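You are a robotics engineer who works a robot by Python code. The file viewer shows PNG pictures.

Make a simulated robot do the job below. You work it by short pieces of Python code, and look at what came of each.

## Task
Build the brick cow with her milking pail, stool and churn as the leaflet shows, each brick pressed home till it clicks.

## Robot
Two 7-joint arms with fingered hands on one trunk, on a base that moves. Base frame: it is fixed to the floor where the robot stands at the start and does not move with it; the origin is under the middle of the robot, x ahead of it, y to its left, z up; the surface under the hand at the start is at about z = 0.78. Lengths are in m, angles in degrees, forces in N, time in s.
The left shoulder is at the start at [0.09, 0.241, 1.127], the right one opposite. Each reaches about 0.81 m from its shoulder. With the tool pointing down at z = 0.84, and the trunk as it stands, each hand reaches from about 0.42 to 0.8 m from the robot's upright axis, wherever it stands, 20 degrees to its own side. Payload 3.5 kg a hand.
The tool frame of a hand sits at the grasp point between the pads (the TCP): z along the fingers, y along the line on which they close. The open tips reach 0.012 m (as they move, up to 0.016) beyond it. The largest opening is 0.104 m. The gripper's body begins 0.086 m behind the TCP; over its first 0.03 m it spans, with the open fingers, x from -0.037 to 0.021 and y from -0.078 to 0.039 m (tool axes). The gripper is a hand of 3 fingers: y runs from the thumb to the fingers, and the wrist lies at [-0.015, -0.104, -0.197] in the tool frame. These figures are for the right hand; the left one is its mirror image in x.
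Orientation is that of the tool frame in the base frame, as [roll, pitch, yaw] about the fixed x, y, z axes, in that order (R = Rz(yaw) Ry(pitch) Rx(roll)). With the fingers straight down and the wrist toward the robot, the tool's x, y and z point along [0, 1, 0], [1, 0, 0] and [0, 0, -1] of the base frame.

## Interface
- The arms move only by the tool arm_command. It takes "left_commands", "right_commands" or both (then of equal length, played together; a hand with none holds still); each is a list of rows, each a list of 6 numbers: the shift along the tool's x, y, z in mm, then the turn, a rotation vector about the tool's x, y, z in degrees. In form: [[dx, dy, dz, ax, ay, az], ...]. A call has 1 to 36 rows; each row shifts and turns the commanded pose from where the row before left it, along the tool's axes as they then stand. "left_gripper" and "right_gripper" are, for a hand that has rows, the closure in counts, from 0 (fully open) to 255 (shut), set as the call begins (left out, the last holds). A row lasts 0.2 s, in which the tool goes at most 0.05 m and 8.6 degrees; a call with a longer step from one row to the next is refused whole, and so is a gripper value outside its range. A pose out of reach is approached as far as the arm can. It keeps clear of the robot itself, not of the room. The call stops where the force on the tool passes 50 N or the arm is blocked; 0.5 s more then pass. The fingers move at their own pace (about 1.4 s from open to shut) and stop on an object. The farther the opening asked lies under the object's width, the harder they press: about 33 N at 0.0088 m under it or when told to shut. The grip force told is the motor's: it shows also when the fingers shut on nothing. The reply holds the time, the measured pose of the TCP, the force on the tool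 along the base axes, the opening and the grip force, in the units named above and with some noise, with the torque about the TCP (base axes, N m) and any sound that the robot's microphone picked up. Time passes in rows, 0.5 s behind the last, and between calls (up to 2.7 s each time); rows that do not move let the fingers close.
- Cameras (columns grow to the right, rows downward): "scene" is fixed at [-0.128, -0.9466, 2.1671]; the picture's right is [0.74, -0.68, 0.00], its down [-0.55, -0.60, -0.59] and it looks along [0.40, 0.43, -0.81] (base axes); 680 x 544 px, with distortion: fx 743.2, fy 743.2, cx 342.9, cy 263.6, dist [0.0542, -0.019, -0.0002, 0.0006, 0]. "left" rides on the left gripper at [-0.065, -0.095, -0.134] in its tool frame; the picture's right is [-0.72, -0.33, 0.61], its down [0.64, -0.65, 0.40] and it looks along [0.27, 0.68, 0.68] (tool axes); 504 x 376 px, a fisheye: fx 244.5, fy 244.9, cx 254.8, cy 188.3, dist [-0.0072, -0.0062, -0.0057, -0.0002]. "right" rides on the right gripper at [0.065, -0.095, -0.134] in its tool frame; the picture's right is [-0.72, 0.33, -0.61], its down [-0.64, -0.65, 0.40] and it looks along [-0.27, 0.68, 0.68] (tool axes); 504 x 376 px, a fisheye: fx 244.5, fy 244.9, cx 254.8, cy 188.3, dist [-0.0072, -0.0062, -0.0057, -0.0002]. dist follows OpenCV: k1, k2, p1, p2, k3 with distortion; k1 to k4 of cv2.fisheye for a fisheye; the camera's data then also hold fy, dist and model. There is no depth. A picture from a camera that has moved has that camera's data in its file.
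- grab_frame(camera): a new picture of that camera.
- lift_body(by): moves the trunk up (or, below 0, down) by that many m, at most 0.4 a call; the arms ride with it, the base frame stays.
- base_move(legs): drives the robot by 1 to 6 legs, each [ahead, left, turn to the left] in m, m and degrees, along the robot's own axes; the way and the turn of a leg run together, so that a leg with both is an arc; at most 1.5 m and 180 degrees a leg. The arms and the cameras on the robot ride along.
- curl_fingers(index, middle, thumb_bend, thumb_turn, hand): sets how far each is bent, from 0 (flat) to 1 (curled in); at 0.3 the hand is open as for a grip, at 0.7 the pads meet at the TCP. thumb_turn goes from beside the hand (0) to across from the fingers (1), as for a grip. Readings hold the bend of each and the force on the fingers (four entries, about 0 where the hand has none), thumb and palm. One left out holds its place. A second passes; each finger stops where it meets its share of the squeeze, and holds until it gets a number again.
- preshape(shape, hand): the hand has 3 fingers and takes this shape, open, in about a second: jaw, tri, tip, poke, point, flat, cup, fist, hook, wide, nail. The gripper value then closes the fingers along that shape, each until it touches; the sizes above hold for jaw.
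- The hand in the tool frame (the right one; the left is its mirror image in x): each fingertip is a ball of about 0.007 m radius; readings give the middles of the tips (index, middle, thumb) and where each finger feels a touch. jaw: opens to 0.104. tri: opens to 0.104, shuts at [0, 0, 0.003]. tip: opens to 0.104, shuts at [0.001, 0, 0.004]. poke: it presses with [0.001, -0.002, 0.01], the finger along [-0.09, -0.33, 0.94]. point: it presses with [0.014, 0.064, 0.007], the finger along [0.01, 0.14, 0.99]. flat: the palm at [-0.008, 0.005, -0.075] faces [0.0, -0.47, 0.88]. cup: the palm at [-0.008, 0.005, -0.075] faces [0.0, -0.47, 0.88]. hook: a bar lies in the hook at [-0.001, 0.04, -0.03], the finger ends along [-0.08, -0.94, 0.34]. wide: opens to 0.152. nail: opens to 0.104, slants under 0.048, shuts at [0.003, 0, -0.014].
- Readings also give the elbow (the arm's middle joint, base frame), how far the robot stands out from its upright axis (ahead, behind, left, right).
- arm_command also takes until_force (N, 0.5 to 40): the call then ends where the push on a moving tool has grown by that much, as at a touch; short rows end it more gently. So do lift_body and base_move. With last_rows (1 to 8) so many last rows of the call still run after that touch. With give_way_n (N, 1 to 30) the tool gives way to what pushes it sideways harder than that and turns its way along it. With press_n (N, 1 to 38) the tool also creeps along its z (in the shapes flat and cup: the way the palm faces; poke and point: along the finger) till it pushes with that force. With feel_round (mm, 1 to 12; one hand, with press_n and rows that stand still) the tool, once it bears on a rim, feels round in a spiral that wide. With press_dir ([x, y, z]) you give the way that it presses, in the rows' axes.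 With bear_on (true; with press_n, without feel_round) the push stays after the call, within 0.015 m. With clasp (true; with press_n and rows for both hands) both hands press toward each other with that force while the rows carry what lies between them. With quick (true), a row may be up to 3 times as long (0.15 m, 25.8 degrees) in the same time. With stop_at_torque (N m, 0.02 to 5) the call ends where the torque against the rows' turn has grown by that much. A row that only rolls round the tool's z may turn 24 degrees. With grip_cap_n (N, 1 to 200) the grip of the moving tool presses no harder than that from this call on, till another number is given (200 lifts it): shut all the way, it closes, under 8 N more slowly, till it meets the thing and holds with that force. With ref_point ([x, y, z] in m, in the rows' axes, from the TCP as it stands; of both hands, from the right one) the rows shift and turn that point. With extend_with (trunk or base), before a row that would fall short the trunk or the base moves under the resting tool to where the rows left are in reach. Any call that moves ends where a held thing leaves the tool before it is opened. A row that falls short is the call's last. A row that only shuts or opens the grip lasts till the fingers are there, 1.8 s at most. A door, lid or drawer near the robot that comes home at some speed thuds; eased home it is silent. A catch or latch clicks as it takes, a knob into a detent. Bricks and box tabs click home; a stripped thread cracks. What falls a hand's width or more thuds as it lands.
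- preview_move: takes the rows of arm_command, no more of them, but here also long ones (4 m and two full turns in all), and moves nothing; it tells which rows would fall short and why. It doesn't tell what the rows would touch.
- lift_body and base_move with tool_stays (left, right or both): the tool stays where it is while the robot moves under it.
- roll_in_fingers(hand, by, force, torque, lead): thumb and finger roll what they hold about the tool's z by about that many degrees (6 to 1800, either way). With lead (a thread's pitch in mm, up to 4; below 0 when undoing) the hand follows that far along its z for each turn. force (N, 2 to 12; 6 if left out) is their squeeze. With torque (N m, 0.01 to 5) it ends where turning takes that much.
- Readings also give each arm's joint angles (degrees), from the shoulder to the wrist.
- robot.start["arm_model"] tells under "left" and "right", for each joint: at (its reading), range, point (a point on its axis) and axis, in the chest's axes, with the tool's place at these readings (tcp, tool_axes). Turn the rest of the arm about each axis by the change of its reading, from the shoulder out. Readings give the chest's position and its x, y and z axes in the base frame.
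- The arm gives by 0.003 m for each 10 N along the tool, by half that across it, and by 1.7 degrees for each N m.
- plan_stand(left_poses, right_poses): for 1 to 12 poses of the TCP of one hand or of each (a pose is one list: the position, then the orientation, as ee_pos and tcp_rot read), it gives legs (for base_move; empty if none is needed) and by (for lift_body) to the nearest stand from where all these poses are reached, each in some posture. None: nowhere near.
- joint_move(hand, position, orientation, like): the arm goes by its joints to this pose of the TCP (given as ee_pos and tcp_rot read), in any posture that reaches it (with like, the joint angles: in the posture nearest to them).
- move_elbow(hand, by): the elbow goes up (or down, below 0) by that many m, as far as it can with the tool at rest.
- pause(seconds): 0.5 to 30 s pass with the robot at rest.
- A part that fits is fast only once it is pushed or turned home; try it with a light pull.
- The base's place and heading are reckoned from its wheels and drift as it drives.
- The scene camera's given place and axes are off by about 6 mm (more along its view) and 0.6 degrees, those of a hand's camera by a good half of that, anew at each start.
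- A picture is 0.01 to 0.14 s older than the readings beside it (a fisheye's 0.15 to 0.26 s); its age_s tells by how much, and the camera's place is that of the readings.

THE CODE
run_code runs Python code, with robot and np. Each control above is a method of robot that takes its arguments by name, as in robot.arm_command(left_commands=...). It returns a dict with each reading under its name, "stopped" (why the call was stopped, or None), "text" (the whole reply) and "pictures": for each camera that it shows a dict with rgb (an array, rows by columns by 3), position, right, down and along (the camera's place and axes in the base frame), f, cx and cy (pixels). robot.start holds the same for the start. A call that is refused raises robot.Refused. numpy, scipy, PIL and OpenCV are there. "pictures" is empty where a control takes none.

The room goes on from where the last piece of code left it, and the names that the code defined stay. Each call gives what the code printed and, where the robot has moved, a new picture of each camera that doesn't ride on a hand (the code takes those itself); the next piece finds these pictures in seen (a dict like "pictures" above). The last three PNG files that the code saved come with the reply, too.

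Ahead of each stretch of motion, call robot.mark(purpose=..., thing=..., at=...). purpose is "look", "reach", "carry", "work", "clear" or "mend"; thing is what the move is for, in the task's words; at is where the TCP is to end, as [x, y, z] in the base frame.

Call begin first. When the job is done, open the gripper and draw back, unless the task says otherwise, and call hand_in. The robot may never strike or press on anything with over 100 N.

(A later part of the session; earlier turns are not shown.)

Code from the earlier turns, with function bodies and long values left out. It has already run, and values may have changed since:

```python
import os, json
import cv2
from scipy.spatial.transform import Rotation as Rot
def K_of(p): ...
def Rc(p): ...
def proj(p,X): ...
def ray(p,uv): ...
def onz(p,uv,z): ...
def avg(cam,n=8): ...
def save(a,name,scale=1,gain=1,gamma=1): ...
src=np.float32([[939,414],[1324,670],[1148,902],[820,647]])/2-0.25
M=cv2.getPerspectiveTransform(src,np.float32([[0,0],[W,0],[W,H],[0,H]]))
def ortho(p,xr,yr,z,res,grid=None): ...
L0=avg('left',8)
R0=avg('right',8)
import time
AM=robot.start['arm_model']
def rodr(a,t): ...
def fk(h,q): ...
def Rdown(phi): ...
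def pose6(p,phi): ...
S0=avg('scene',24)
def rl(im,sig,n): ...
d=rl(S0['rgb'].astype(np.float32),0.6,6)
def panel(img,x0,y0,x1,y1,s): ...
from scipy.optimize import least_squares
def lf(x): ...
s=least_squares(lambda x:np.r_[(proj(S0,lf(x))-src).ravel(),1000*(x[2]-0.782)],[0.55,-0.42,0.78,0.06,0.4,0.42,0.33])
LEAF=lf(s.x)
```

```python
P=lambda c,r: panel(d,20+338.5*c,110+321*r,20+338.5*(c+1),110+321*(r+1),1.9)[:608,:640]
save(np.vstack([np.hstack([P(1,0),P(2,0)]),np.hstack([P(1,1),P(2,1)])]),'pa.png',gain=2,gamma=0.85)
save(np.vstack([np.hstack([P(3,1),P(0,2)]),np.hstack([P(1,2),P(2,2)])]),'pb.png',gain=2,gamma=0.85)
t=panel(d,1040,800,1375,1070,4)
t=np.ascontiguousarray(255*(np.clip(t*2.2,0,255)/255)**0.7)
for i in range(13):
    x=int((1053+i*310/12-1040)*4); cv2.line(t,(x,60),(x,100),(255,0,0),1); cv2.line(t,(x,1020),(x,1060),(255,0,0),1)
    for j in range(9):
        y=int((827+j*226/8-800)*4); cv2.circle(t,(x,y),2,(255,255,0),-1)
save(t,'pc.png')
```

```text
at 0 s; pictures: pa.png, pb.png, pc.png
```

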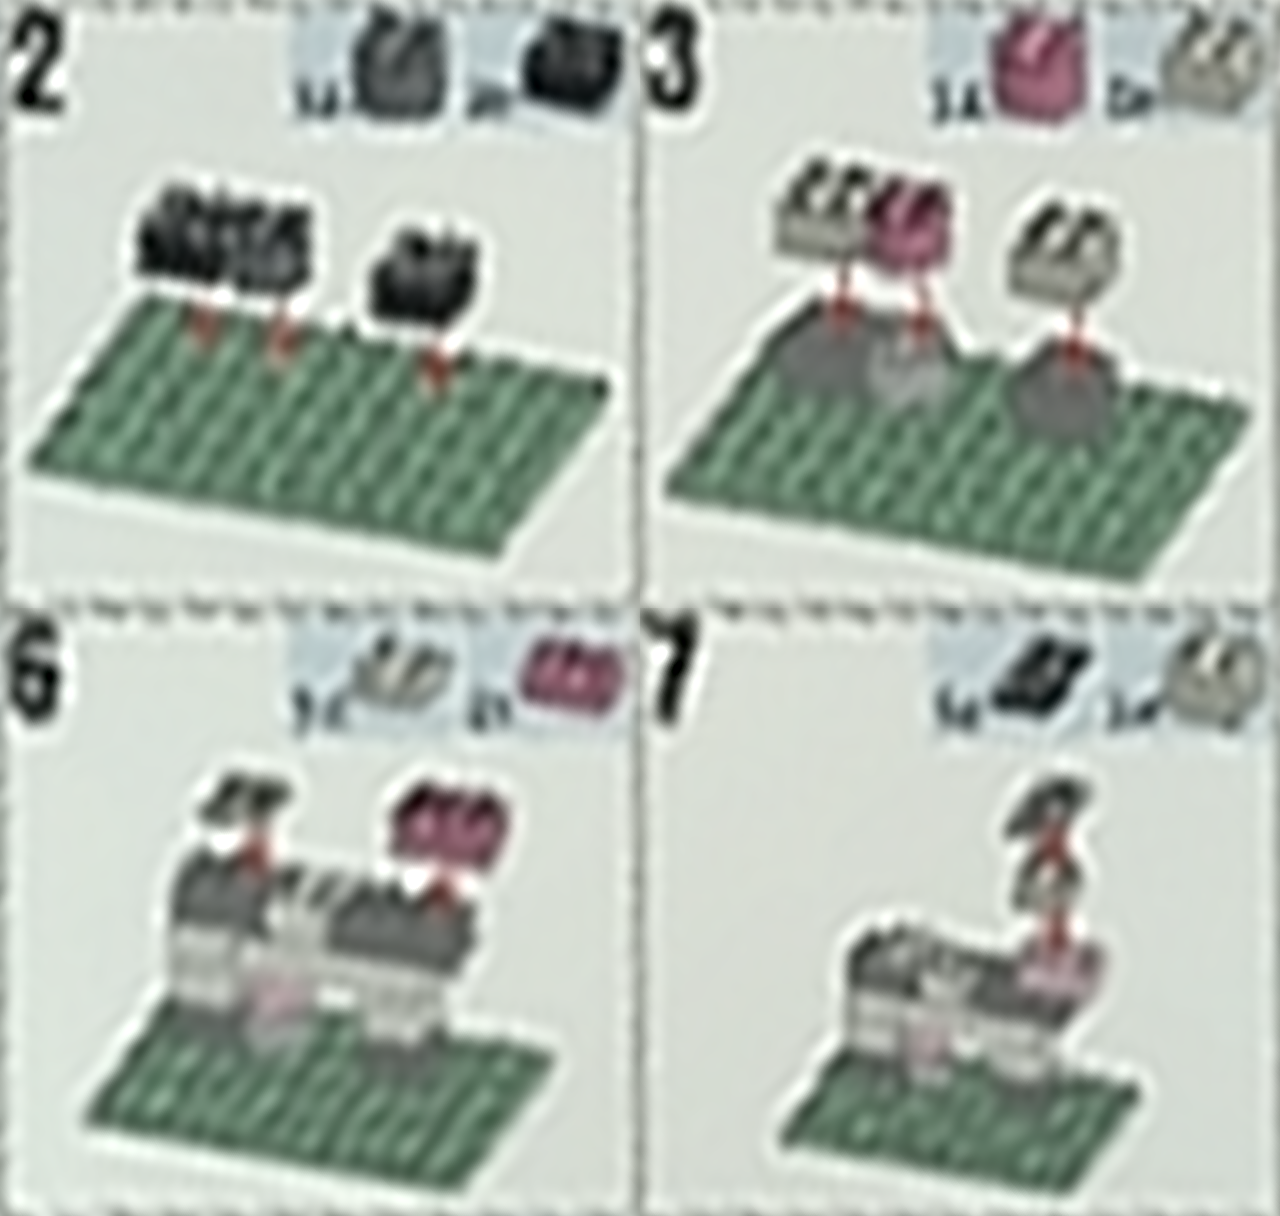

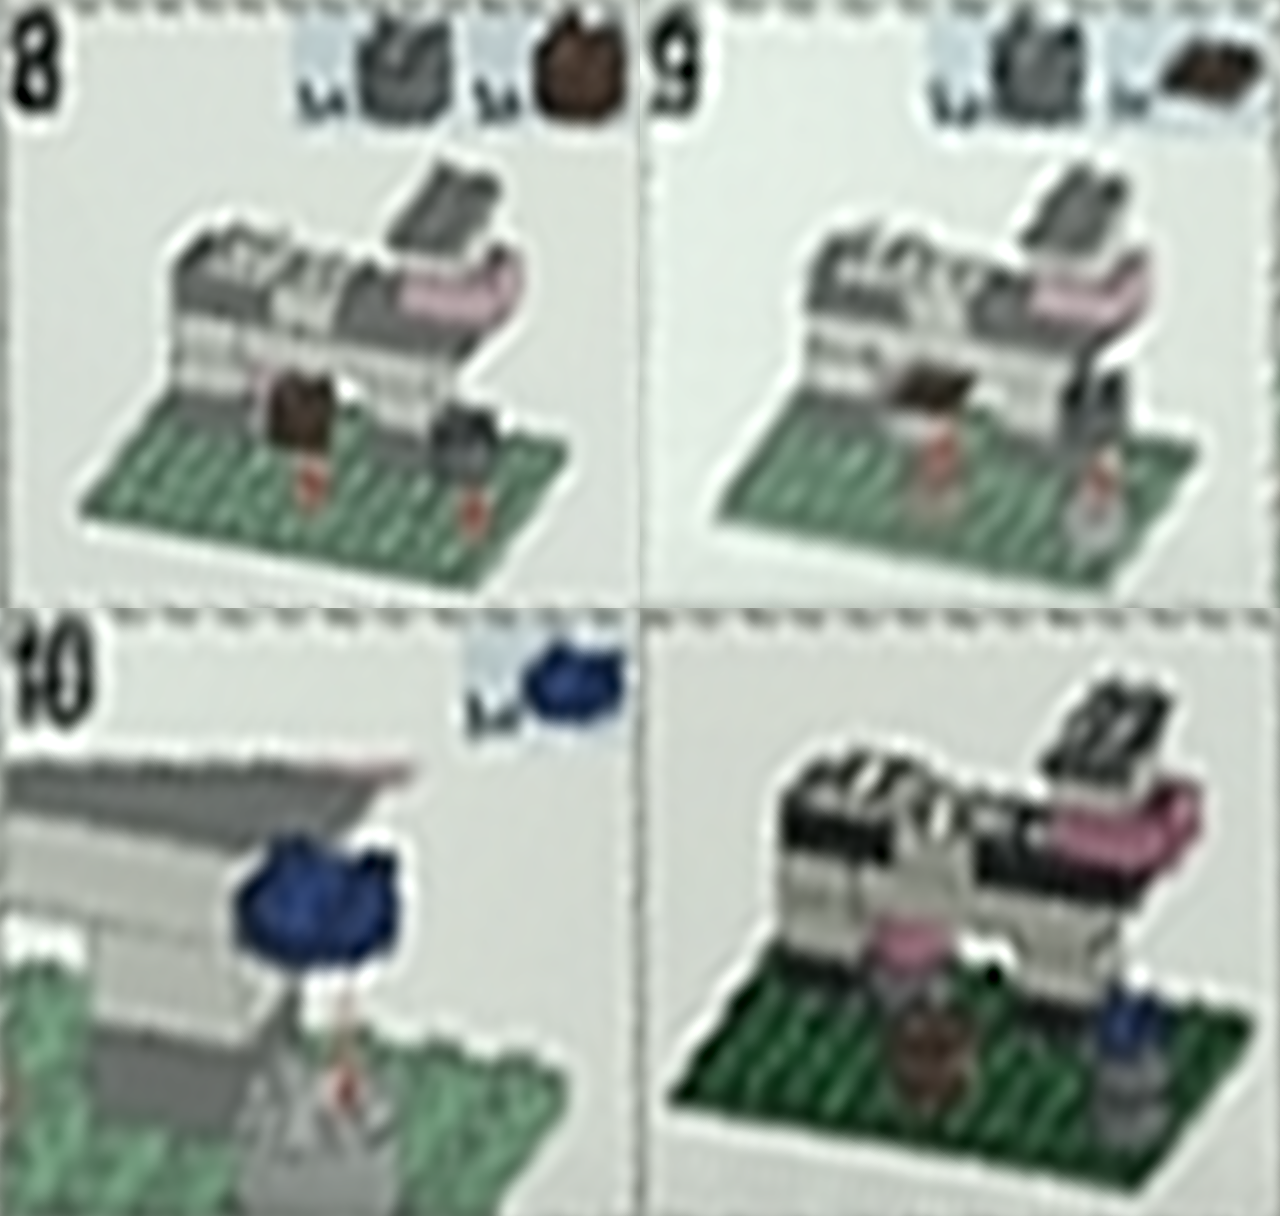

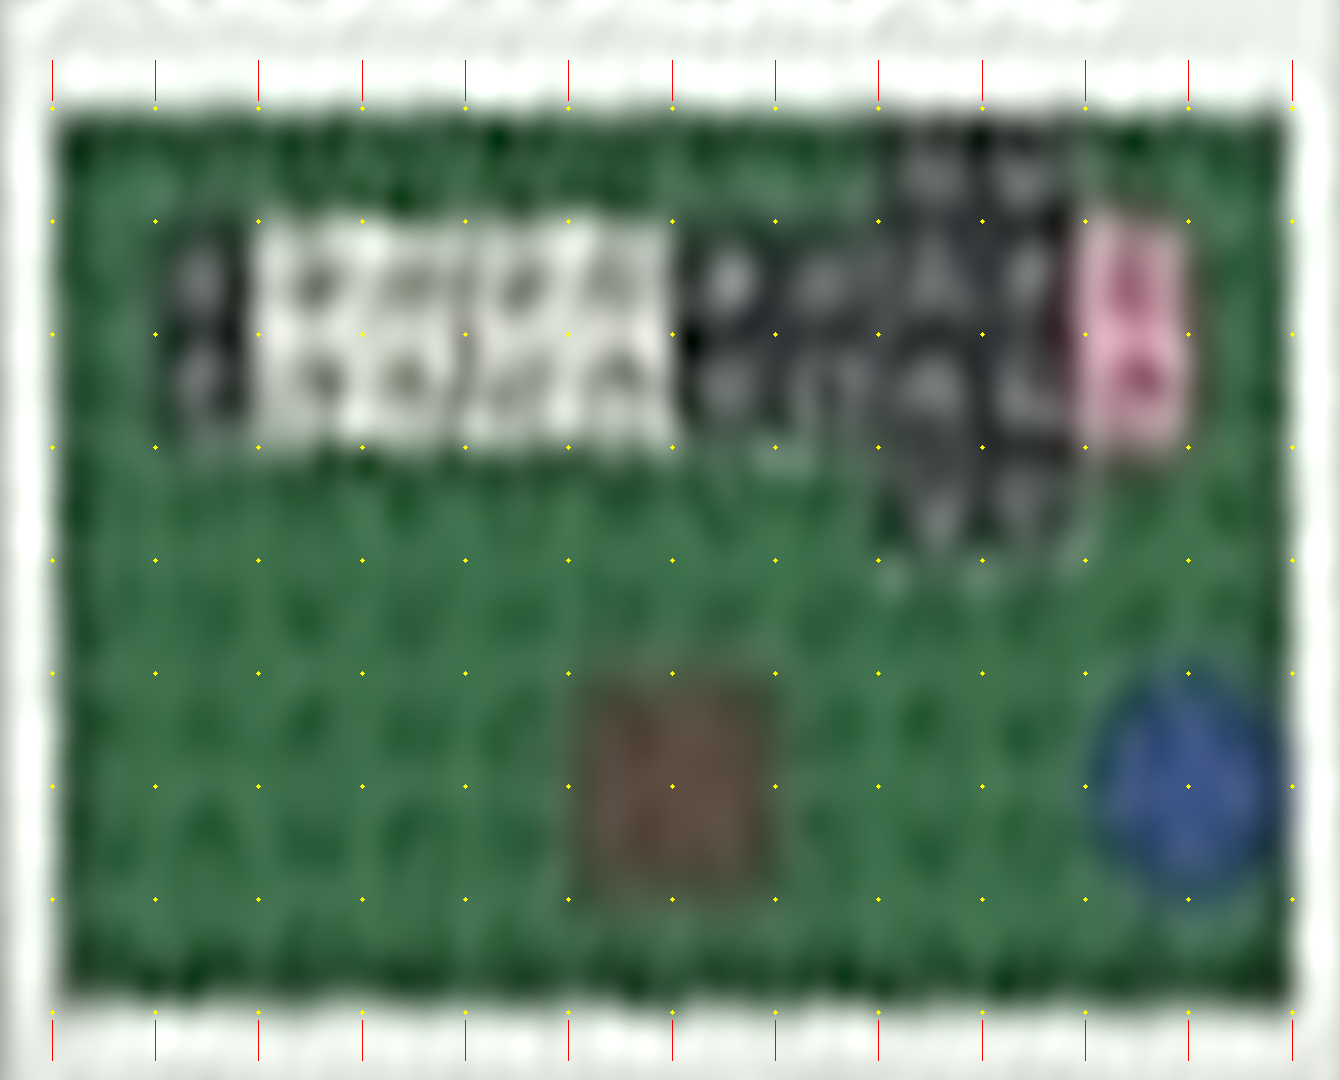

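```python
def rd(): 
    return robot.grab_frame(camera='right')
r=rd(); print(r.keys())
ST=dict(robot.start)
def poseof(r,h='right'):
    return np.array(r[h+'_ee_pos'],float), Rot.from_euler('xyz',r[h+'_tcp_rot'],degrees=True).as_matrix()
def row(p0,R0,p1,R1):
    return list(map(float,np.r_[R0.T@(np.array(p1)-p0)*1000, Rot.from_matrix(R0.T@R1).as_rotvec(degrees=True)]))
def tobase(P,b):
    c,s=np.cos(np.radians(b[2])),np.sin(np.radians(b[2])); d=np.array(P[:2])-np.array(b[:2])
    return np.array([c*d[0]+s*d[1],-s*d[0]+c*d[1],P[2]])
def prev(ws,h='right'):
    p,R=poseof(ST,h); rows=[]
    for P,phi in ws:
        R1=Rdown(phi); rows.append(row(p,R,P,R1)); p=np.array(P,float);R=R1
    return robot.preview_move(**{h+'_commands':rows})
t=time.time()
r=prev([([0.33,-0.53,0.9],58),([0.33,-0.53,0.8],58)]); print(time.time()-t, r)
r=prev([([0.33,-0.53,0.9],-122),([0.33,-0.53,0.8],-122)]); print(r['text'])
r=prev([([0.25,0.0,0.9],60),([0.25,0.0,0.8],60)]); print(r['text'])
```

```text
dict_keys(['stopped', 'text', 'taken', 'pictures'])
0.18532228469848633 {'stopped': None, 'text': 'every row is in reach\nright fingertips at the last pose, as now bent (base frame): [[0.357, -0.478, 0.796], [0.372, -0.486, 0.795], [0.3, -0.581, 0.797]]', 'every row is in reach': '', 'right fingertips at the last pose, as now bent (base frame)': [[0.357, -0.478, 0.796], [0.372, -0.486, 0.795], [0.3, -0.581, 0.797]], 'pictures': {}}
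right hand would fall short: row 1 (row 1: joint 4 at its end (1 is at the shoulder); short by 0.267 m and 117.0 degrees; another posture of the arm reaches the last pose; with extend_with the robot looks for a place from which the rows are in reach)
right fingertips at the last pose, as now bent (base frame): [[0.306, -0.583, 0.796], [0.291, -0.575, 0.795], [0.363, -0.48, 0.797]]
right hand would fall short: row 1, 2 (row 1: joint 4 at its end (1 is at the shoulder); short by 0.352 m and 58.0 degrees; the last pose is in reach with the trunk moved by 0.1 m; with extend_with the robot looks for a place from which the rows are in reach)
right fingertips at the last pose, as now bent (base frame): [[0.275, 0.053, 0.796], [0.29, 0.045, 0.795], [0.222, -0.052, 0.797]]
at 0 s; pictures: scene
```

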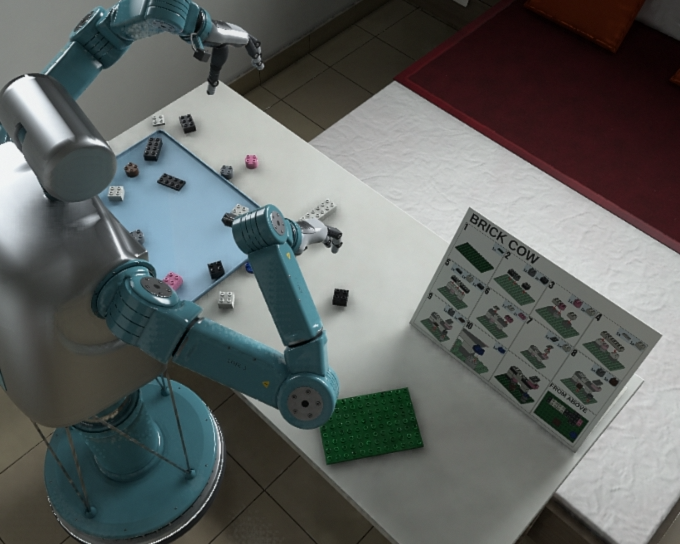

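```python
t=time.time()
xs=np.arange(0.8,-0.01,-0.1); ys=np.arange(0.3,-0.81,-0.1)
for phi in (0,40,80):
    print('phi',phi); print('      '+' '.join(f'{y:5.1f}' for y in ys))
    for x in xs:
        line=''
        for y in ys:
            if np.hypot(x-0.09,y+0.24)>0.76 or np.hypot(x,y)<0.2: line+='    . '; continue
            r=prev([([0.45,-0.35,0.92],30),([x,y,0.9],phi),([x,y,0.795],phi)])['text']
            if r.startswith('every'): c='OK'
            else:
                s=r.split('(row')[1]
                c=('j'+s.split('joint ')[1][0]) if 'joint ' in s[:30] else s.split(': ')[1][:4]
                c+='*' if 'another posture' in r else ''
            line+=f'{c:>5} '
        print(f'{x:5.1f} '+line)
print(time.time()-t)
```

```text
phi 0
        0.3   0.2   0.1  -0.0  -0.1  -0.2  -0.3  -0.4  -0.5  -0.6  -0.7  -0.8
  0.8     .     .     .  the   the   the   the   the   the      .     .     . 
  0.7     .    j2    j2    OK    OK    OK    OK    OK  the   the      .     . 
  0.6    j2    j2    OK    OK    OK    OK    OK    OK    OK    OK  the   the  
  0.5    j2    j2    OK    OK    OK    OK    OK    OK    OK    OK    OK  the  
  0.4    j2   j2*    OK    OK   j4*   j4*   j4*    OK    OK    OK    OK  the  
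  0.3    j4    j4    j4    j4    j4    j4    j4   j4*    OK    OK    OK  the  
  0.2    j4    j4    j4    j4    j4    j4    j4    j4    OK    OK    OK  the  
  0.1    j4    j4     .     .     .    j4    j4   j4*    OK    OK    OK  the  
  0.0    j4     .     .     .     .   j4*   j4*   j4*   j4*    OK    OK  the  
phi 40
        0.3   0.2   0.1  -0.0  -0.1  -0.2  -0.3  -0.4  -0.5  -0.6  -0.7  -0.8
  0.8     .     .     .  the   the   the   the   the   the      .     .     . 
  0.7     .    j2  the     OK    OK    OK    OK  the   the   the      .     . 
  0.6    j2    j2    OK    OK    OK    OK    OK    OK    OK  the   the   the  
  0.5    j2    OK    OK    OK    OK    OK    OK    OK    OK    OK  the   the  
  0.4    j2    OK    OK    OK    OK    OK    OK    OK    OK    OK  the   the  
  0.3    j2   j4*    j4    j4    j4    j4   j4*    OK    OK    OK    OK  the  
  0.2    j4    j4    j4    j4    j4    j4    j4    OK    OK    OK    OK  the  
  0.1    j4    j4     .     .     .    j4    j4   j4*    OK    OK    OK  the  
  0.0    j4     .     .     .     .    j4   j4*   j4*    OK    OK    OK    j6 
phi 80
        0.3   0.2   0.1  -0.0  -0.1  -0.2  -0.3  -0.4  -0.5  -0.6  -0.7  -0.8
  0.8     .     .     .  the   the   the   the   the   the      .     .     . 
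  0.7     .  the   the   the   the   the   the   the   the   the      .     . 
  0.6    j2    j2    OK    OK    OK    OK    OK  the   the   the   the   the  
  0.5    j2    OK    OK    OK    OK    OK    OK    OK    OK  the   the   the  
  0.4    j2    OK    OK    OK    OK    OK    OK    OK    OK    OK    j6  the  
  0.3    j2    OK the *   j4*   j4*   j4*    OK    OK    OK    OK    j1    j6 
  0.2    j4    j4    j4    j4    j4    j4   j4*    OK    OK    OK    j1  the  
  0.1    j4    j4     .     .     .    j4    j4    OK    OK    OK    OK    j1 
  0.0    j4     .     .     .     .    j4    j4    OK    OK    OK    j3    j6 
88.8178219795227
at 0 s; pictures: scene
```

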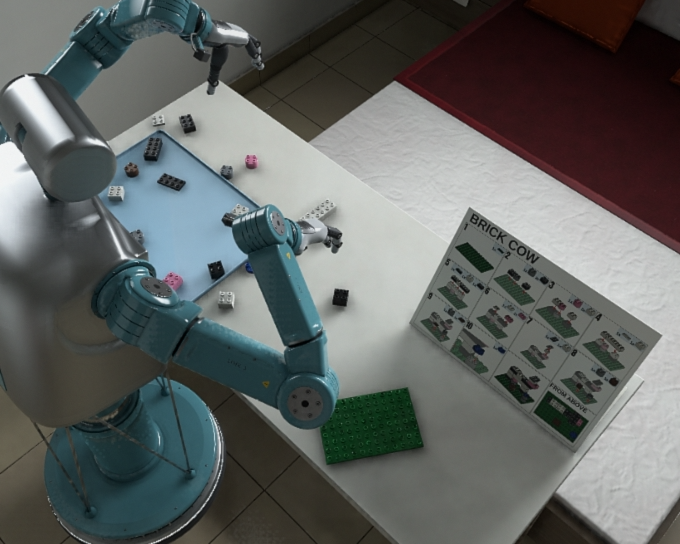

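```python
S0d=dict(S0); S0d['rgb']=d
BR={'blkA':(0.49,-0.27),'blkB':(0.335,-0.03),'grey1':(0.59,-0.12),'grey2':(0.535,0.195),'grey3':(0.25,0.17),'pinkR':(0.60,0.18),
'wa':(0.305,-0.11),'wb':(0.48,0.065),'wc':(0.295,0.32),'w6':(0.615,-0.06),'b3':(0.565,0.40),'b4':(0.445,0.385),'wp':(0.515,0.46),'p3':(0.245,0.01),
'bp':(0.415,0.26),'brR':(0.36,0.36),'brp':(0.475,-0.115),'blue':(0.40,-0.075)}
def tiles(p,names,z,half=0.05,res=0.0004,gamma=0.7,ncol=6):
    T=[]
    for n in names:
        x,y=BR[n]; im=ortho(p,(x-half,x+half),(y-half,y+half),z,res)[:250,:250]
        im=np.ascontiguousarray((255*(im/255)**gamma).astype(np.uint8)); cv2.putText(im,n,(3,14),0,0.5,(255,0,0),1); cv2.circle(im,(125,125),1,(255,0,0),-1); T.append(im)
    while len(T)%ncol: T.append(T[0]*0)
    return np.vstack([np.hstack(T[i:i+ncol]) for i in range(0,len(T),ncol)])
save(tiles(S0d,[n for n in BR if n not in('grey1','brp','blue')],0.80,ncol=5),'t_s.png')
save(tiles(R0,['blkA','blkB','grey1','grey2','pinkR','wa','wb','w6','brp','blue'],0.80,ncol=5),'t_r.png')
print('wall',onz(S0,np.array([[500,184],[740,38]])/2,0.0))
for z in (0.1,0.2,0.4,0.6,0.7,0.8,0.9): print(z,proj(S0,[0,0,z])*2)
```

```text
wall [[1.26104153 1.15326539 0.        ]
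 [1.99162717 1.16805571 0.        ]]
0.1 [[302.12492225 934.08391609]]
0.2 [[287.0669605  907.23305006]]
0.4 [[253.04286157 846.7198001 ]]
0.6 [[212.54858688 774.98554177]]
0.7 [[189.256383   733.86485816]]
0.8 [[163.49584917 688.5046803 ]]
0.9 [[134.84299308 638.19460406]]
at 0 s; pictures: t_s.png, t_r.png
```

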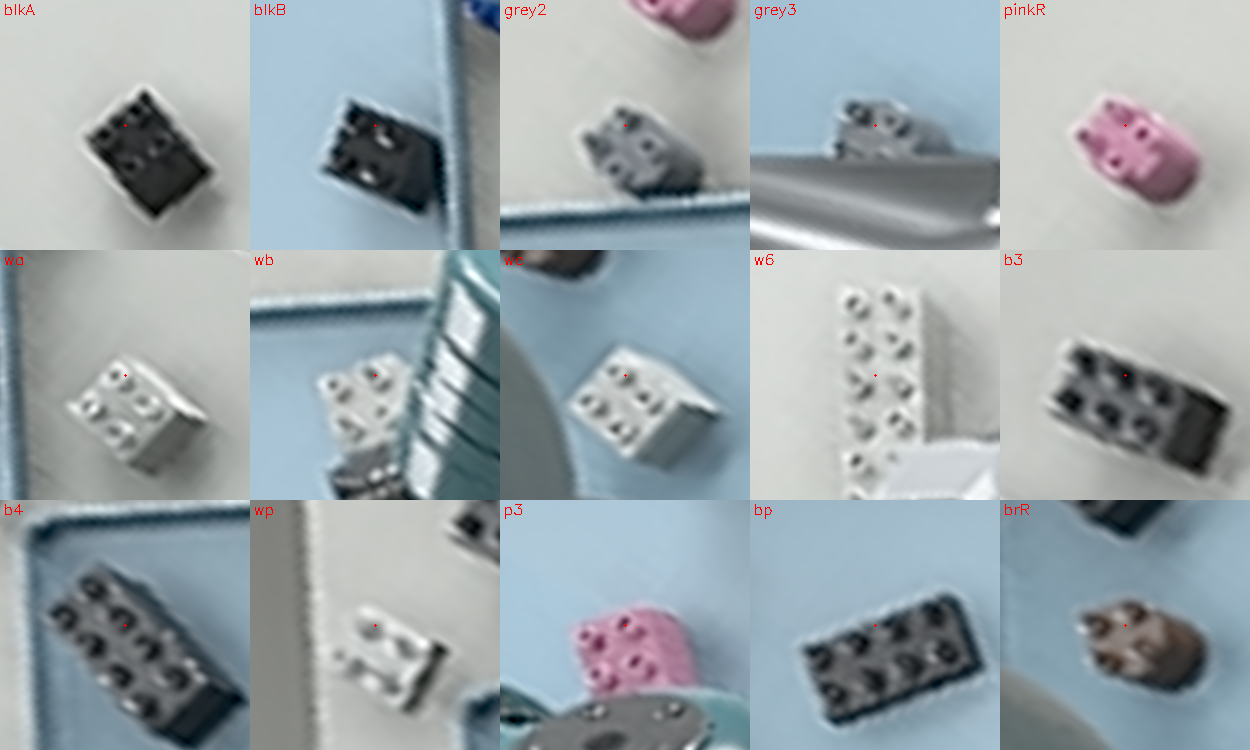

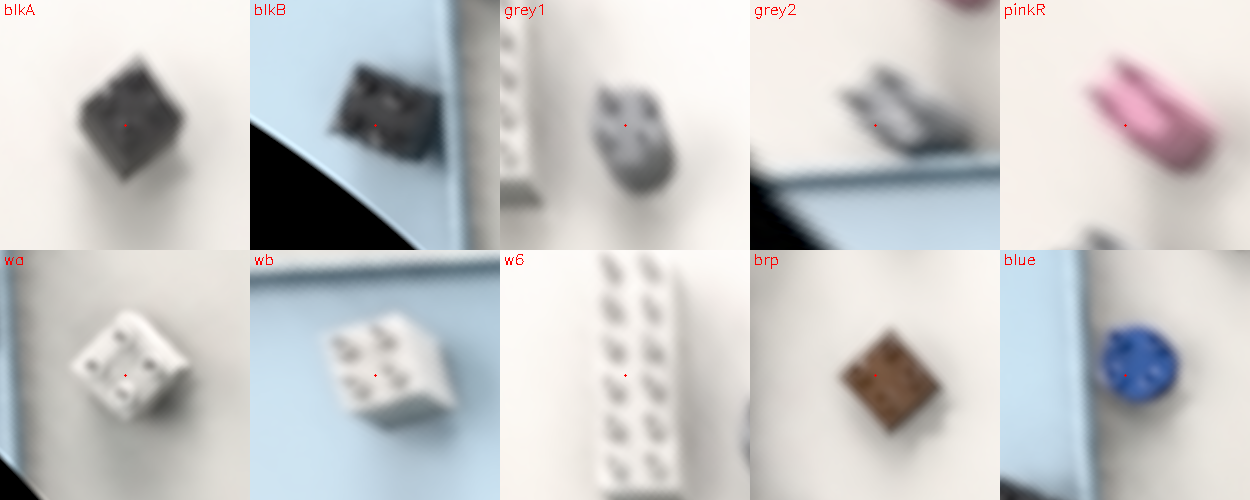

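```python
PH={'blkA':[40,-50],'blkB':[-23],'grey1':[0],'pinkR':[40,-50],'wa':[48,-42],'wb':[18,108],'w6':[90],'wc':[47,137],'b3':[160,-20],'b4':[132,-48],'wp':[62,152,-28],'p3':[106,-74],'bp':[22],'brR':[20,110],'grey2':[123,-57],'grey3':[72,-18],'brp':[45,-45],'blue':[-15],'wd':[45],'we':[45]}
BR['wd']=(0.24,0.3);BR['we']=(0.24,0.42)
PC=np.array([0.325,-0.53]); PA=-32
def cell(c,r_,PC=PC,PA=PA):
    a=np.radians(PA); u=np.array([np.cos(a),np.sin(a)]); w=np.array([np.sin(a),-np.cos(a)])
    return PC+(c-6)*0.016*u+(r_-4)*0.016*w
SEQ=[('blkA',2,2,58),('grey1',4,2,58),('blkB',8,2,58),('wa',2,2,58),('pinkR',4,2,58),('wb',8,2,58),('w6',6,2,58),('wc',2,2,58),('b3',2.5,2,58),('wd',5,2,58),('b4',8,2,58),('p3',9.5,2,58),('wp',3,2,58),('we',9,2,58),('bp',9,2,-32),('brR',6,6,-32),('grey2',11,6,-32),('grey3',11,6,-32),('brp',6,6,-32),('blue',11,6,-32)]
G=np.array([(x,y,h) for x in (-0.2,-0.15,-0.1,-0.05) for y in np.arange(-0.2,0.61,0.05) for h in range(-30,81,10)]+[(0,0,0)])
def feas(P,phi,G=G):
    c,s=np.cos(np.radians(G[:,2])),np.sin(np.radians(G[:,2])); W=np.array(P)+(Rdown(phi)@[-0.015,-0.104,0])[:2]
    f=lambda Q:(c*(Q[0]-G[:,0])+s*(Q[1]-G[:,1]),-s*(Q[0]-G[:,0])+c*(Q[1]-G[:,1]))
    wx,wy=f(W); tx,ty=f(P); dd=np.hypot(wx-0.089,wy+0.241); az=np.degrees(np.arctan2(wy+0.241,wx-0.089))
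    rel=(phi-G[:,2]-az+180)%360-180
    return (dd>0.25)&(dd<0.55)&(wy<0.05)&(rel>-75)&(rel<135)&(np.hypot(tx,ty)>0.33)&(az>-110)&(np.hypot(wx,wy)>0.27)
acts=[]
for n,c,r_,ph in SEQ:
    acts.append((n,np.any([feas(BR[n],f) for f in PH[n]],0))); acts.append(('  place',feas(cell(c,r_),ph)))
D=np.hypot(G[:,None,0]-G[None,:,0],G[:,None,1]-G[None,:,1])/0.25+np.abs(G[:,None,2]-G[None,:,2])/35; D=np.where(D>0,D+3,0)
cost=np.full(len(G),1e9); cost[-1]=0; back=[]
for n,f in acts:
    T=cost[:,None]+D; b=T.argmin(0); cost=np.where(f,T.min(0),1e9); back.append(b)
i=cost.argmin(); print(cost[i]); path=[]
for b in back[::-1]: path.append(i); i=b[i]
for (n,f),i in zip(acts,path[::-1]): print(n,np.round(G[i],2),f.sum(),[ph for ph in PH.get(n,[]) if feas(BR[n],ph)[i]])
```

```text
35.23066535312176
blkA [-0.1 -0.   0. ] 407 [40, -50]
  place [-0.1 -0.   0. ] 199 []
grey1 [-0.1 -0.   0. ] 356 [0]
  place [-0.1 -0.   0. ] 192 []
blkB [-0.1 -0.   0. ] 301 [-23]
  place [-0.1 -0.   0. ] 144 []
wa [-0.1 -0.   0. ] 414 [48]
  place [-0.1 -0.   0. ] 199 []
pinkR [-0.1 -0.  30. ] 438 [40]
  place [-0.1 -0.  30. ] 192 []
wb [-0.1 -0.  30. ] 538 [18, 108]
  place [-0.1 -0.  30. ] 144 []
w6 [-0.1 -0.  30. ] 120 [90]
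  place [-0.1 -0.  30. ] 168 []
wc [-0.1 -0.  30. ] 399 [47, 137]
  place [-0.1 -0.  30. ] 199 []
b3 [-0.05  0.15 30.  ] 321 [-20]
  place [-0.1  0.1 30. ] 198 []
wd [-0.1  0.1 30. ] 213 [45]
  place [-0.05  0.1  30.  ] 179 []
b4 [-0.05  0.1  30.  ] 312 [132]
  place [-0.15 -0.   20.  ] 144 []
p3 [-0.15 -0.   20.  ] 328 [106]
  place [-0.15 -0.   20.  ] 132 []
wp [-0.05  0.15 20.  ] 362 [62]
  place [-0.05  0.15 20.  ] 195 []
we [-0.05  0.15 30.  ] 202 [45]
  place [-0.05 -0.   30.  ] 137 []
bp [-0.05 -0.   30.  ] 426 [22]
  place [-0.05 -0.   30.  ] 240 []
brR [-0.05 -0.   30.  ] 454 [110]
  place [-0.05 -0.   30.  ] 218 []
grey2 [-0.05 -0.   30.  ] 372 [123]
  place [-0.15 -0.   30.  ] 201 []
grey3 [-0.15 -0.   30.  ] 305 [72]
  place [-0.15 -0.   30.  ] 201 []
brp [-0.15 -0.   30.  ] 514 [45, -45]
  place [-0.15 -0.   30.  ] 218 []
blue [-0.15 -0.   30.  ] 414 [-15]
  place [-0.15 -0.   30.  ] 201 []
at 0 s; pictures: none, as the robot has not moved
```

```python
from scipy.interpolate import CubicSpline, PchipInterpolator
LOG=[]
def upd(r,show=True):
    global ST
    ST={**ST,**{k:v for k,v in r.items() if k not in('pictures',)}}; LOG.append({k:v for k,v in r.items() if k!='pictures'})
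    if show:
        known=set(robot.start.keys())
        ex={k:v for k,v in r.items() if k not in known}
        print('t',r.get('clock'),'stop',r['stopped'],'p',r.get('right_ee_pos'),r.get('right_tcp_rot'),'F',r.get('right_contact_force'),'T',r.get('right_wrist_torque'),'w',r.get('right_gripper_width'),r.get('right_gripper_force'),'q',r.get('right_joint angles'),ex)
    return r
def path_rows(ws,h='right',v=0.042,w=7.0,n=None,start=None):
    """ws: list of (pos,R); smooth path with eased ends"""
    p0,R0=start if start else poseof(ST,h)
    P=np.array([p0]+[np.array(a,float) for a,b in ws]); Rs=[R0]+[b for a,b in ws]
    V=[np.zeros(3)]
    for a,b in zip(Rs[:-1],Rs[1:]): V.append(V[-1]+Rot.from_matrix(b@a.T).as_rotvec(degrees=True))
    V=np.array(V)
    seg=np.maximum(np.maximum(np.linalg.norm(np.diff(P,axis=0),axis=1)/v,np.linalg.norm(np.diff(V,axis=0),axis=1)/w),1e-3)
    s=np.r_[0,np.cumsum(seg**0.7)]
    f=PchipInterpolator(s,np.c_[P,V]); ss=np.linspace(0,s[-1],400); Q=f(ss)
    L=np.r_[0,np.cumsum(np.maximum(np.linalg.norm(np.diff(Q[:,:3],axis=0),axis=1)/v,np.linalg.norm(np.diff(Q[:,3:],axis=0),axis=1)/w)+1e-9)]
    N=n or int(np.ceil(L[-1]+1.6))
    wt=np.minimum(1,np.minimum(np.arange(1,N+1)/2.4,np.arange(N,0,-1)/2.4)); u=np.cumsum(wt)/wt.sum()
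    Qs=f(np.interp(u*L[-1],L,ss)); rows=[]; p,R=p0,R0
    for i,q in enumerate(Qs):
        R1=Rot.from_rotvec(q[3:],degrees=True).as_matrix()@R0 if i<N-1 else Rs[-1]
        rows.append(row(p,R,q[:3],R1)); p,R=q[:3],R1
    return rows
def go(ws,grip=None,v=0.042,w=7.0,extra=0,check=True,**kw):
    rows=path_rows(ws,v=v,w=w)+[[0.]*6]*extra
    if check:
        t=robot.preview_move(right_commands=rows[:36])['text']
        if not t.startswith('every'): print('PREVIEW',t); raise RuntimeError('short')
    if grip is not None: kw['right_gripper']=int(grip)
    return upd(robot.arm_command(right_commands=rows,**kw))
def cnt(wd): return int(round(255*(1-wd/0.104)))
robot.mark(purpose='reach',thing='black 2x2 brick',at=[0.49,-0.27,0.85])
r=upd(robot.base_move(legs=[[-0.10,0,0]])); print(r['text'])
rr=path_rows([([0.49,-0.27,0.85],Rdown(40))],n=11)
lr=path_rows([([0.30,0.42,1.10],Rdown(15))],h='left',n=11)
print(np.abs(rr).max(0),np.abs(lr).max(0))
print(robot.preview_move(right_commands=rr,left_commands=lr)['text'])
```

```text
t 1.4 stop None p [0.2907, -0.3005, 1.0465] [-180.0, 0.0, 90.0] F [0.3, 0.2, -0.1] T [0.02, -0.01, 0.02] w 0.1036 0.0 q [58.4, 62.5, -5.9, 143.0, 77.0, -114.4, 54.1] {}
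clock: 1.4
left_ee_pos: [0.4201, 0.0564, 1.1874]
left_tcp_rot: [179.9, 0.0, 90.0]
left_contact_force: [-0.3, -0.3, -0.6]
left_wrist_torque: [0.0, -0.02, 0.0]
left_gripper_width: 0.1038
left_gripper_force: 0.0
left_shape: jaw
left_bend: [0.3, 0.3, 0.3, 0.97]
left_finger forces: [0.0, 0.1, 0.0, 0.0, 0.0, 0.1]
left_fingertips: [[-0.0059, 0.0587, 0.003], [0.0111, 0.0589, 0.0038], [0.0005, -0.0584, 0.0021]]
left_joint angles: [116.0, 14.5, -57.3, 90.8, 66.5, -115.2, 64.8]
left_elbow: [0.2742, 0.2926, 1.2174]
right_ee_pos: [0.2907, -0.3005, 1.0465]
right_tcp_rot: [-180.0, 0.0, 90.0]
right_contact_force: [0.3, 0.2, -0.1]
right_wrist_torque: [0.02, -0.01, 0.02]
right_gripper_width: 0.1036
right_gripper_force: 0.0
right_shape: jaw
right_bend: [0.3, 0.3, 0.3, 0.97]
right_finger forces: [0.1, 0.1, 0.1, 0.1, 0.1, 0.0]
right_fingertips: [[0.0061, 0.0578, 0.0028], [-0.0111, 0.0594, 0.0041], [0.0003, -0.0587, 0.0015]]
right_joint angles: [58.4, 62.5, -5.9, 143.0, 77.0, -114.4, 54.1]
right_elbow: [0.1139, -0.5049, 1.0517]
trunk travel left (down, up): [-0.225, 0.529]
robot x, y, heading: [-0.099, 0.0002, -0.0]
stands out: [0.596, 0.24, 0.364, 0.583]
chest position: [-0.03, 0.0001, 1.131]
chest axes: [[0.9808, 0.0001, -0.1949], [-0.0001, 1.0, 0.0], [0.1949, 0.0, 0.9808]]
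[7.89038738e+00 2.12212571e+01 2.06842105e+01 1.41671134e-15
 9.71933958e-31 4.21052632e+00] [4.00217521e+01 1.13303791e+01 9.19636750e+00 1.04661251e-02
 1.37789151e-03 1.57894697e+00]
every row is in reach
left fingertips at the last pose, as now bent (base frame): [[0.358, 0.429, 1.097], [0.354, 0.446, 1.096], [0.243, 0.405, 1.098]]
right fingertips at the last pose, as now bent (base frame): [[0.531, -0.228, 0.846], [0.542, -0.24, 0.845], [0.445, -0.308, 0.847]]
at 1 s; pictures: scene
```

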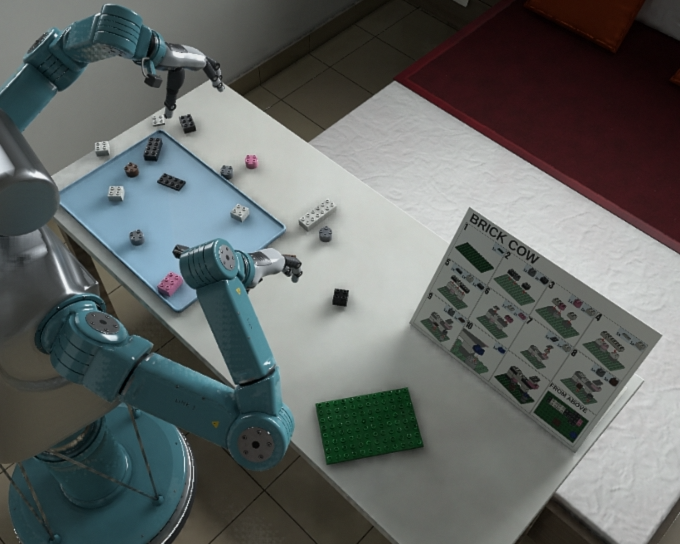

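```python
S1=avg('scene',8); R1=avg('right',6); L1=avg('left',4)
ps=[robot.grab_frame(camera='right')['pictures']['right'] for i in range(5)]
print([p['position'] for p in ps],[p['along'] for p in ps])
r=upd(robot.arm_command(right_commands=rr,left_commands=lr,right_gripper=cnt(0.058)))
print(r['text']); print(r['pictures'].keys())
R2=avg('right',6); L2=avg('left',4); S2=avg('scene',8)
save(R2['rgb'],'r.png',2); save(L2['rgb'],'l.png',2)
```

```text
[array([ 0.1961, -0.2361,  1.1813]), array([ 0.1961, -0.2361,  1.1813]), array([ 0.1961, -0.2361,  1.1813]), array([ 0.1961, -0.2361,  1.1813]), array([ 0.1961, -0.2361,  1.1813])] [array([ 0.6838, -0.2684, -0.6786]), array([ 0.6838, -0.2684, -0.6786]), array([ 0.6838, -0.2684, -0.6786]), array([ 0.6838, -0.2684, -0.6786]), array([ 0.6838, -0.2684, -0.6786])]
t 4.2 stop None p [0.4879, -0.27, 0.8483] [-180.0, 0.0, 129.9] F [-0.2, 0.8, 0.3] T [-0.01, 0.0, -0.01] w 0.0567 0.1 q [53.7, 43.3, -32.2, 89.8, 65.9, -72.1, -16.1] {"left joints allow a turn about the tool's z of": [120.0, -30.0], "right joints allow a turn about the tool's z of": [100.0, -80.0]}
clock: 4.2
left_ee_pos: [0.2998, 0.4196, 1.1012]
left_tcp_rot: [179.9, 0.1, 105.1]
left_contact_force: [-0.8, -0.1, 0.6]
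left_wrist_torque: [-0.03, -0.02, 0.01]
left_gripper_width: 0.1038
left_gripper_force: 0.0
left_shape: jaw
left_bend: [0.3, 0.3, 0.3, 0.97]
left_finger forces: [0.0, 0.0, 0.0, 0.1, 0.1, 0.1]
left_fingertips: [[-0.0059, 0.0587, 0.003], [0.0111, 0.0589, 0.0038], [0.0005, -0.0584, 0.0021]]
left_joint angles: [123.3, 91.4, -73.2, 126.3, 84.7, -97.3, 46.5]
left_elbow: [0.0031, 0.5422, 1.1443]
right_ee_pos: [0.4879, -0.27, 0.8483]
right_tcp_rot: [-180.0, 0.0, 129.9]
right_contact_force: [-0.2, 0.8, 0.3]
right_wrist_torque: [-0.01, 0.0, -0.01]
right_gripper_width: 0.0567
right_gripper_force: 0.1
right_shape: jaw
right_bend: [0.48, 0.48, 0.49, 1.0]
right_finger forces: [0.1, 0.0, 0.0, 0.0, 0.0, 0.1]
right_fingertips: [[0.0054, 0.0365, 0.0036], [-0.0105, 0.0365, 0.0026], [0.0, -0.0362, 0.0033]]
right_joint angles: [53.7, 43.3, -32.2, 89.8, 65.9, -72.1, -16.1]
right_elbow: [0.1622, -0.437, 0.9787]
left joints allow a turn about the tool's z of: [120.0, -30.0]
right joints allow a turn about the tool's z of: [100.0, -80.0]
trunk travel left (down, up): [-0.225, 0.529]
robot x, y, heading: [-0.0995, 0.0001, -0.0]
stands out: [0.654, 0.24, 0.607, 0.512]
chest position: [-0.0299, 0.0001, 1.1345]
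chest axes: [[0.9813, 0.0001, -0.1924], [-0.0001, 1.0, 0.0], [0.1924, 0.0, 0.9813]]
dict_keys([])
at 4 s; pictures: scene, r.png, l.png
```

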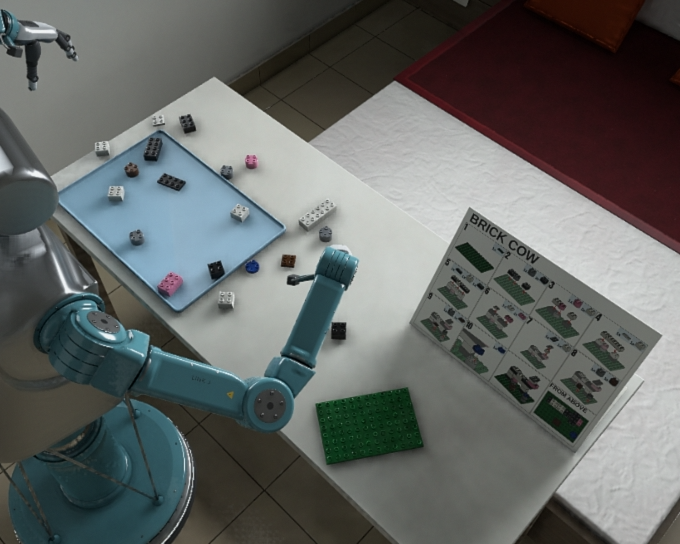

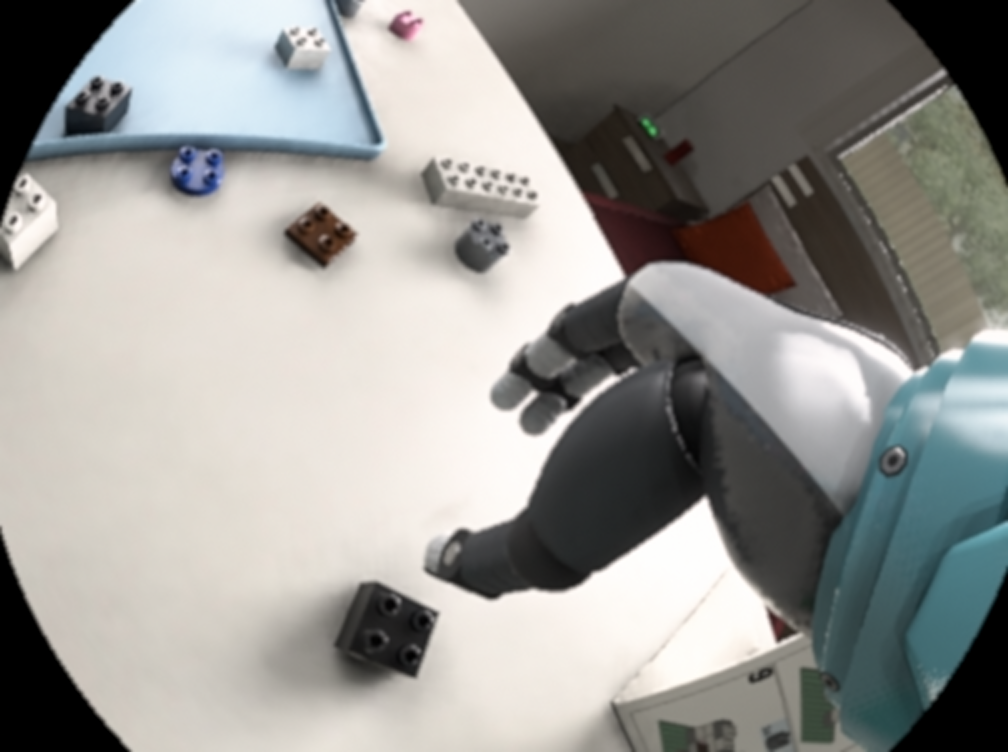

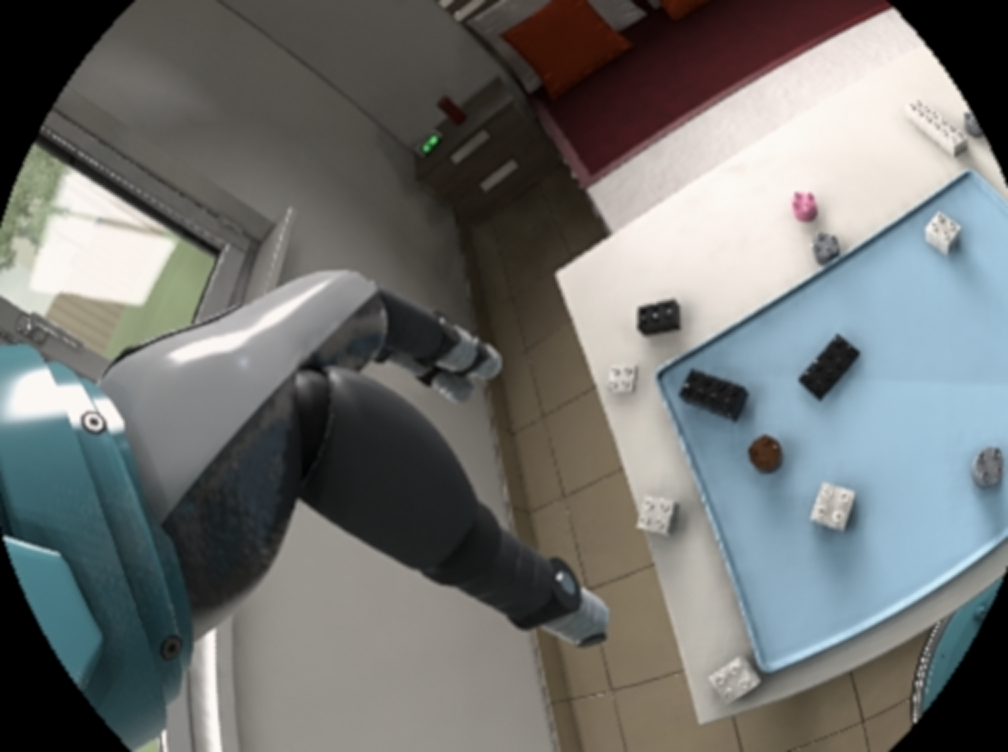

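```python
save(np.hstack([S1['rgb'][230:380,270:400],S2['rgb'][230:380,270:400]]),'cmp.png',5,gamma=0.8)
print(onz(R2,[[199,314]],0.80),onz(S2,[[339,327]],0.80),onz(S1,[[341,294]],0.80))
print(proj(S2,[[0.488,-0.27,0.848],[0.49,-0.27,0.79]]))
save(ortho(R2,(0.25,0.7),(-0.45,0.1),0.80,0.0006,0.05),'o.png')
```

```text
[[ 0.45500975 -0.31517956  0.8       ]] [[ 0.42417023 -0.33457149  0.8       ]] [[ 0.48459006 -0.27507931  0.8       ]]
[[340.52713552 279.34852524]
 [341.25689056 293.71801075]]
at 4 s; pictures: cmp.png, o.png
```

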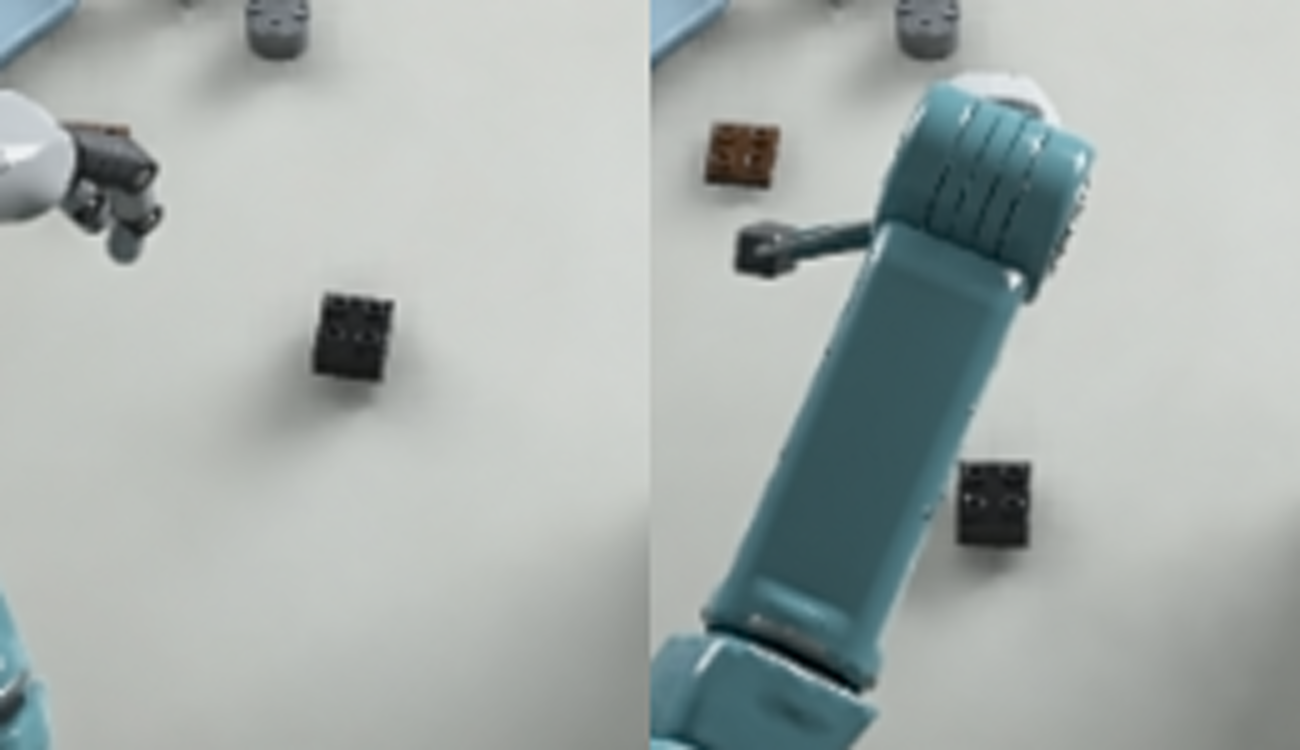

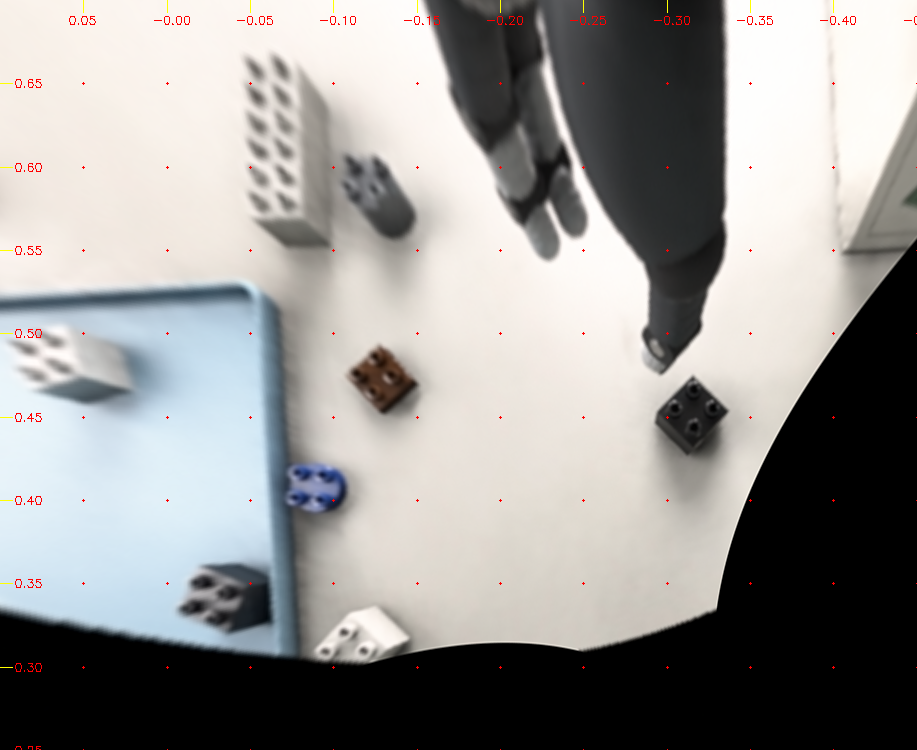

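```python
R3=avg('right',6); S3=avg('scene',8)
print(R3['position'],R2['position'],R3['age_s'])
save(np.hstack([S2['rgb'][230:380,270:400],S3['rgb'][230:380,270:400]]),'cmp.png',4,gamma=0.8)
save(R3['rgb'],'r.png',2)
```

```text
[ 0.3763 -0.2801  0.9828] [ 0.3763 -0.2801  0.9828] 0.172
at 4 s; pictures: cmp.png, r.png
```

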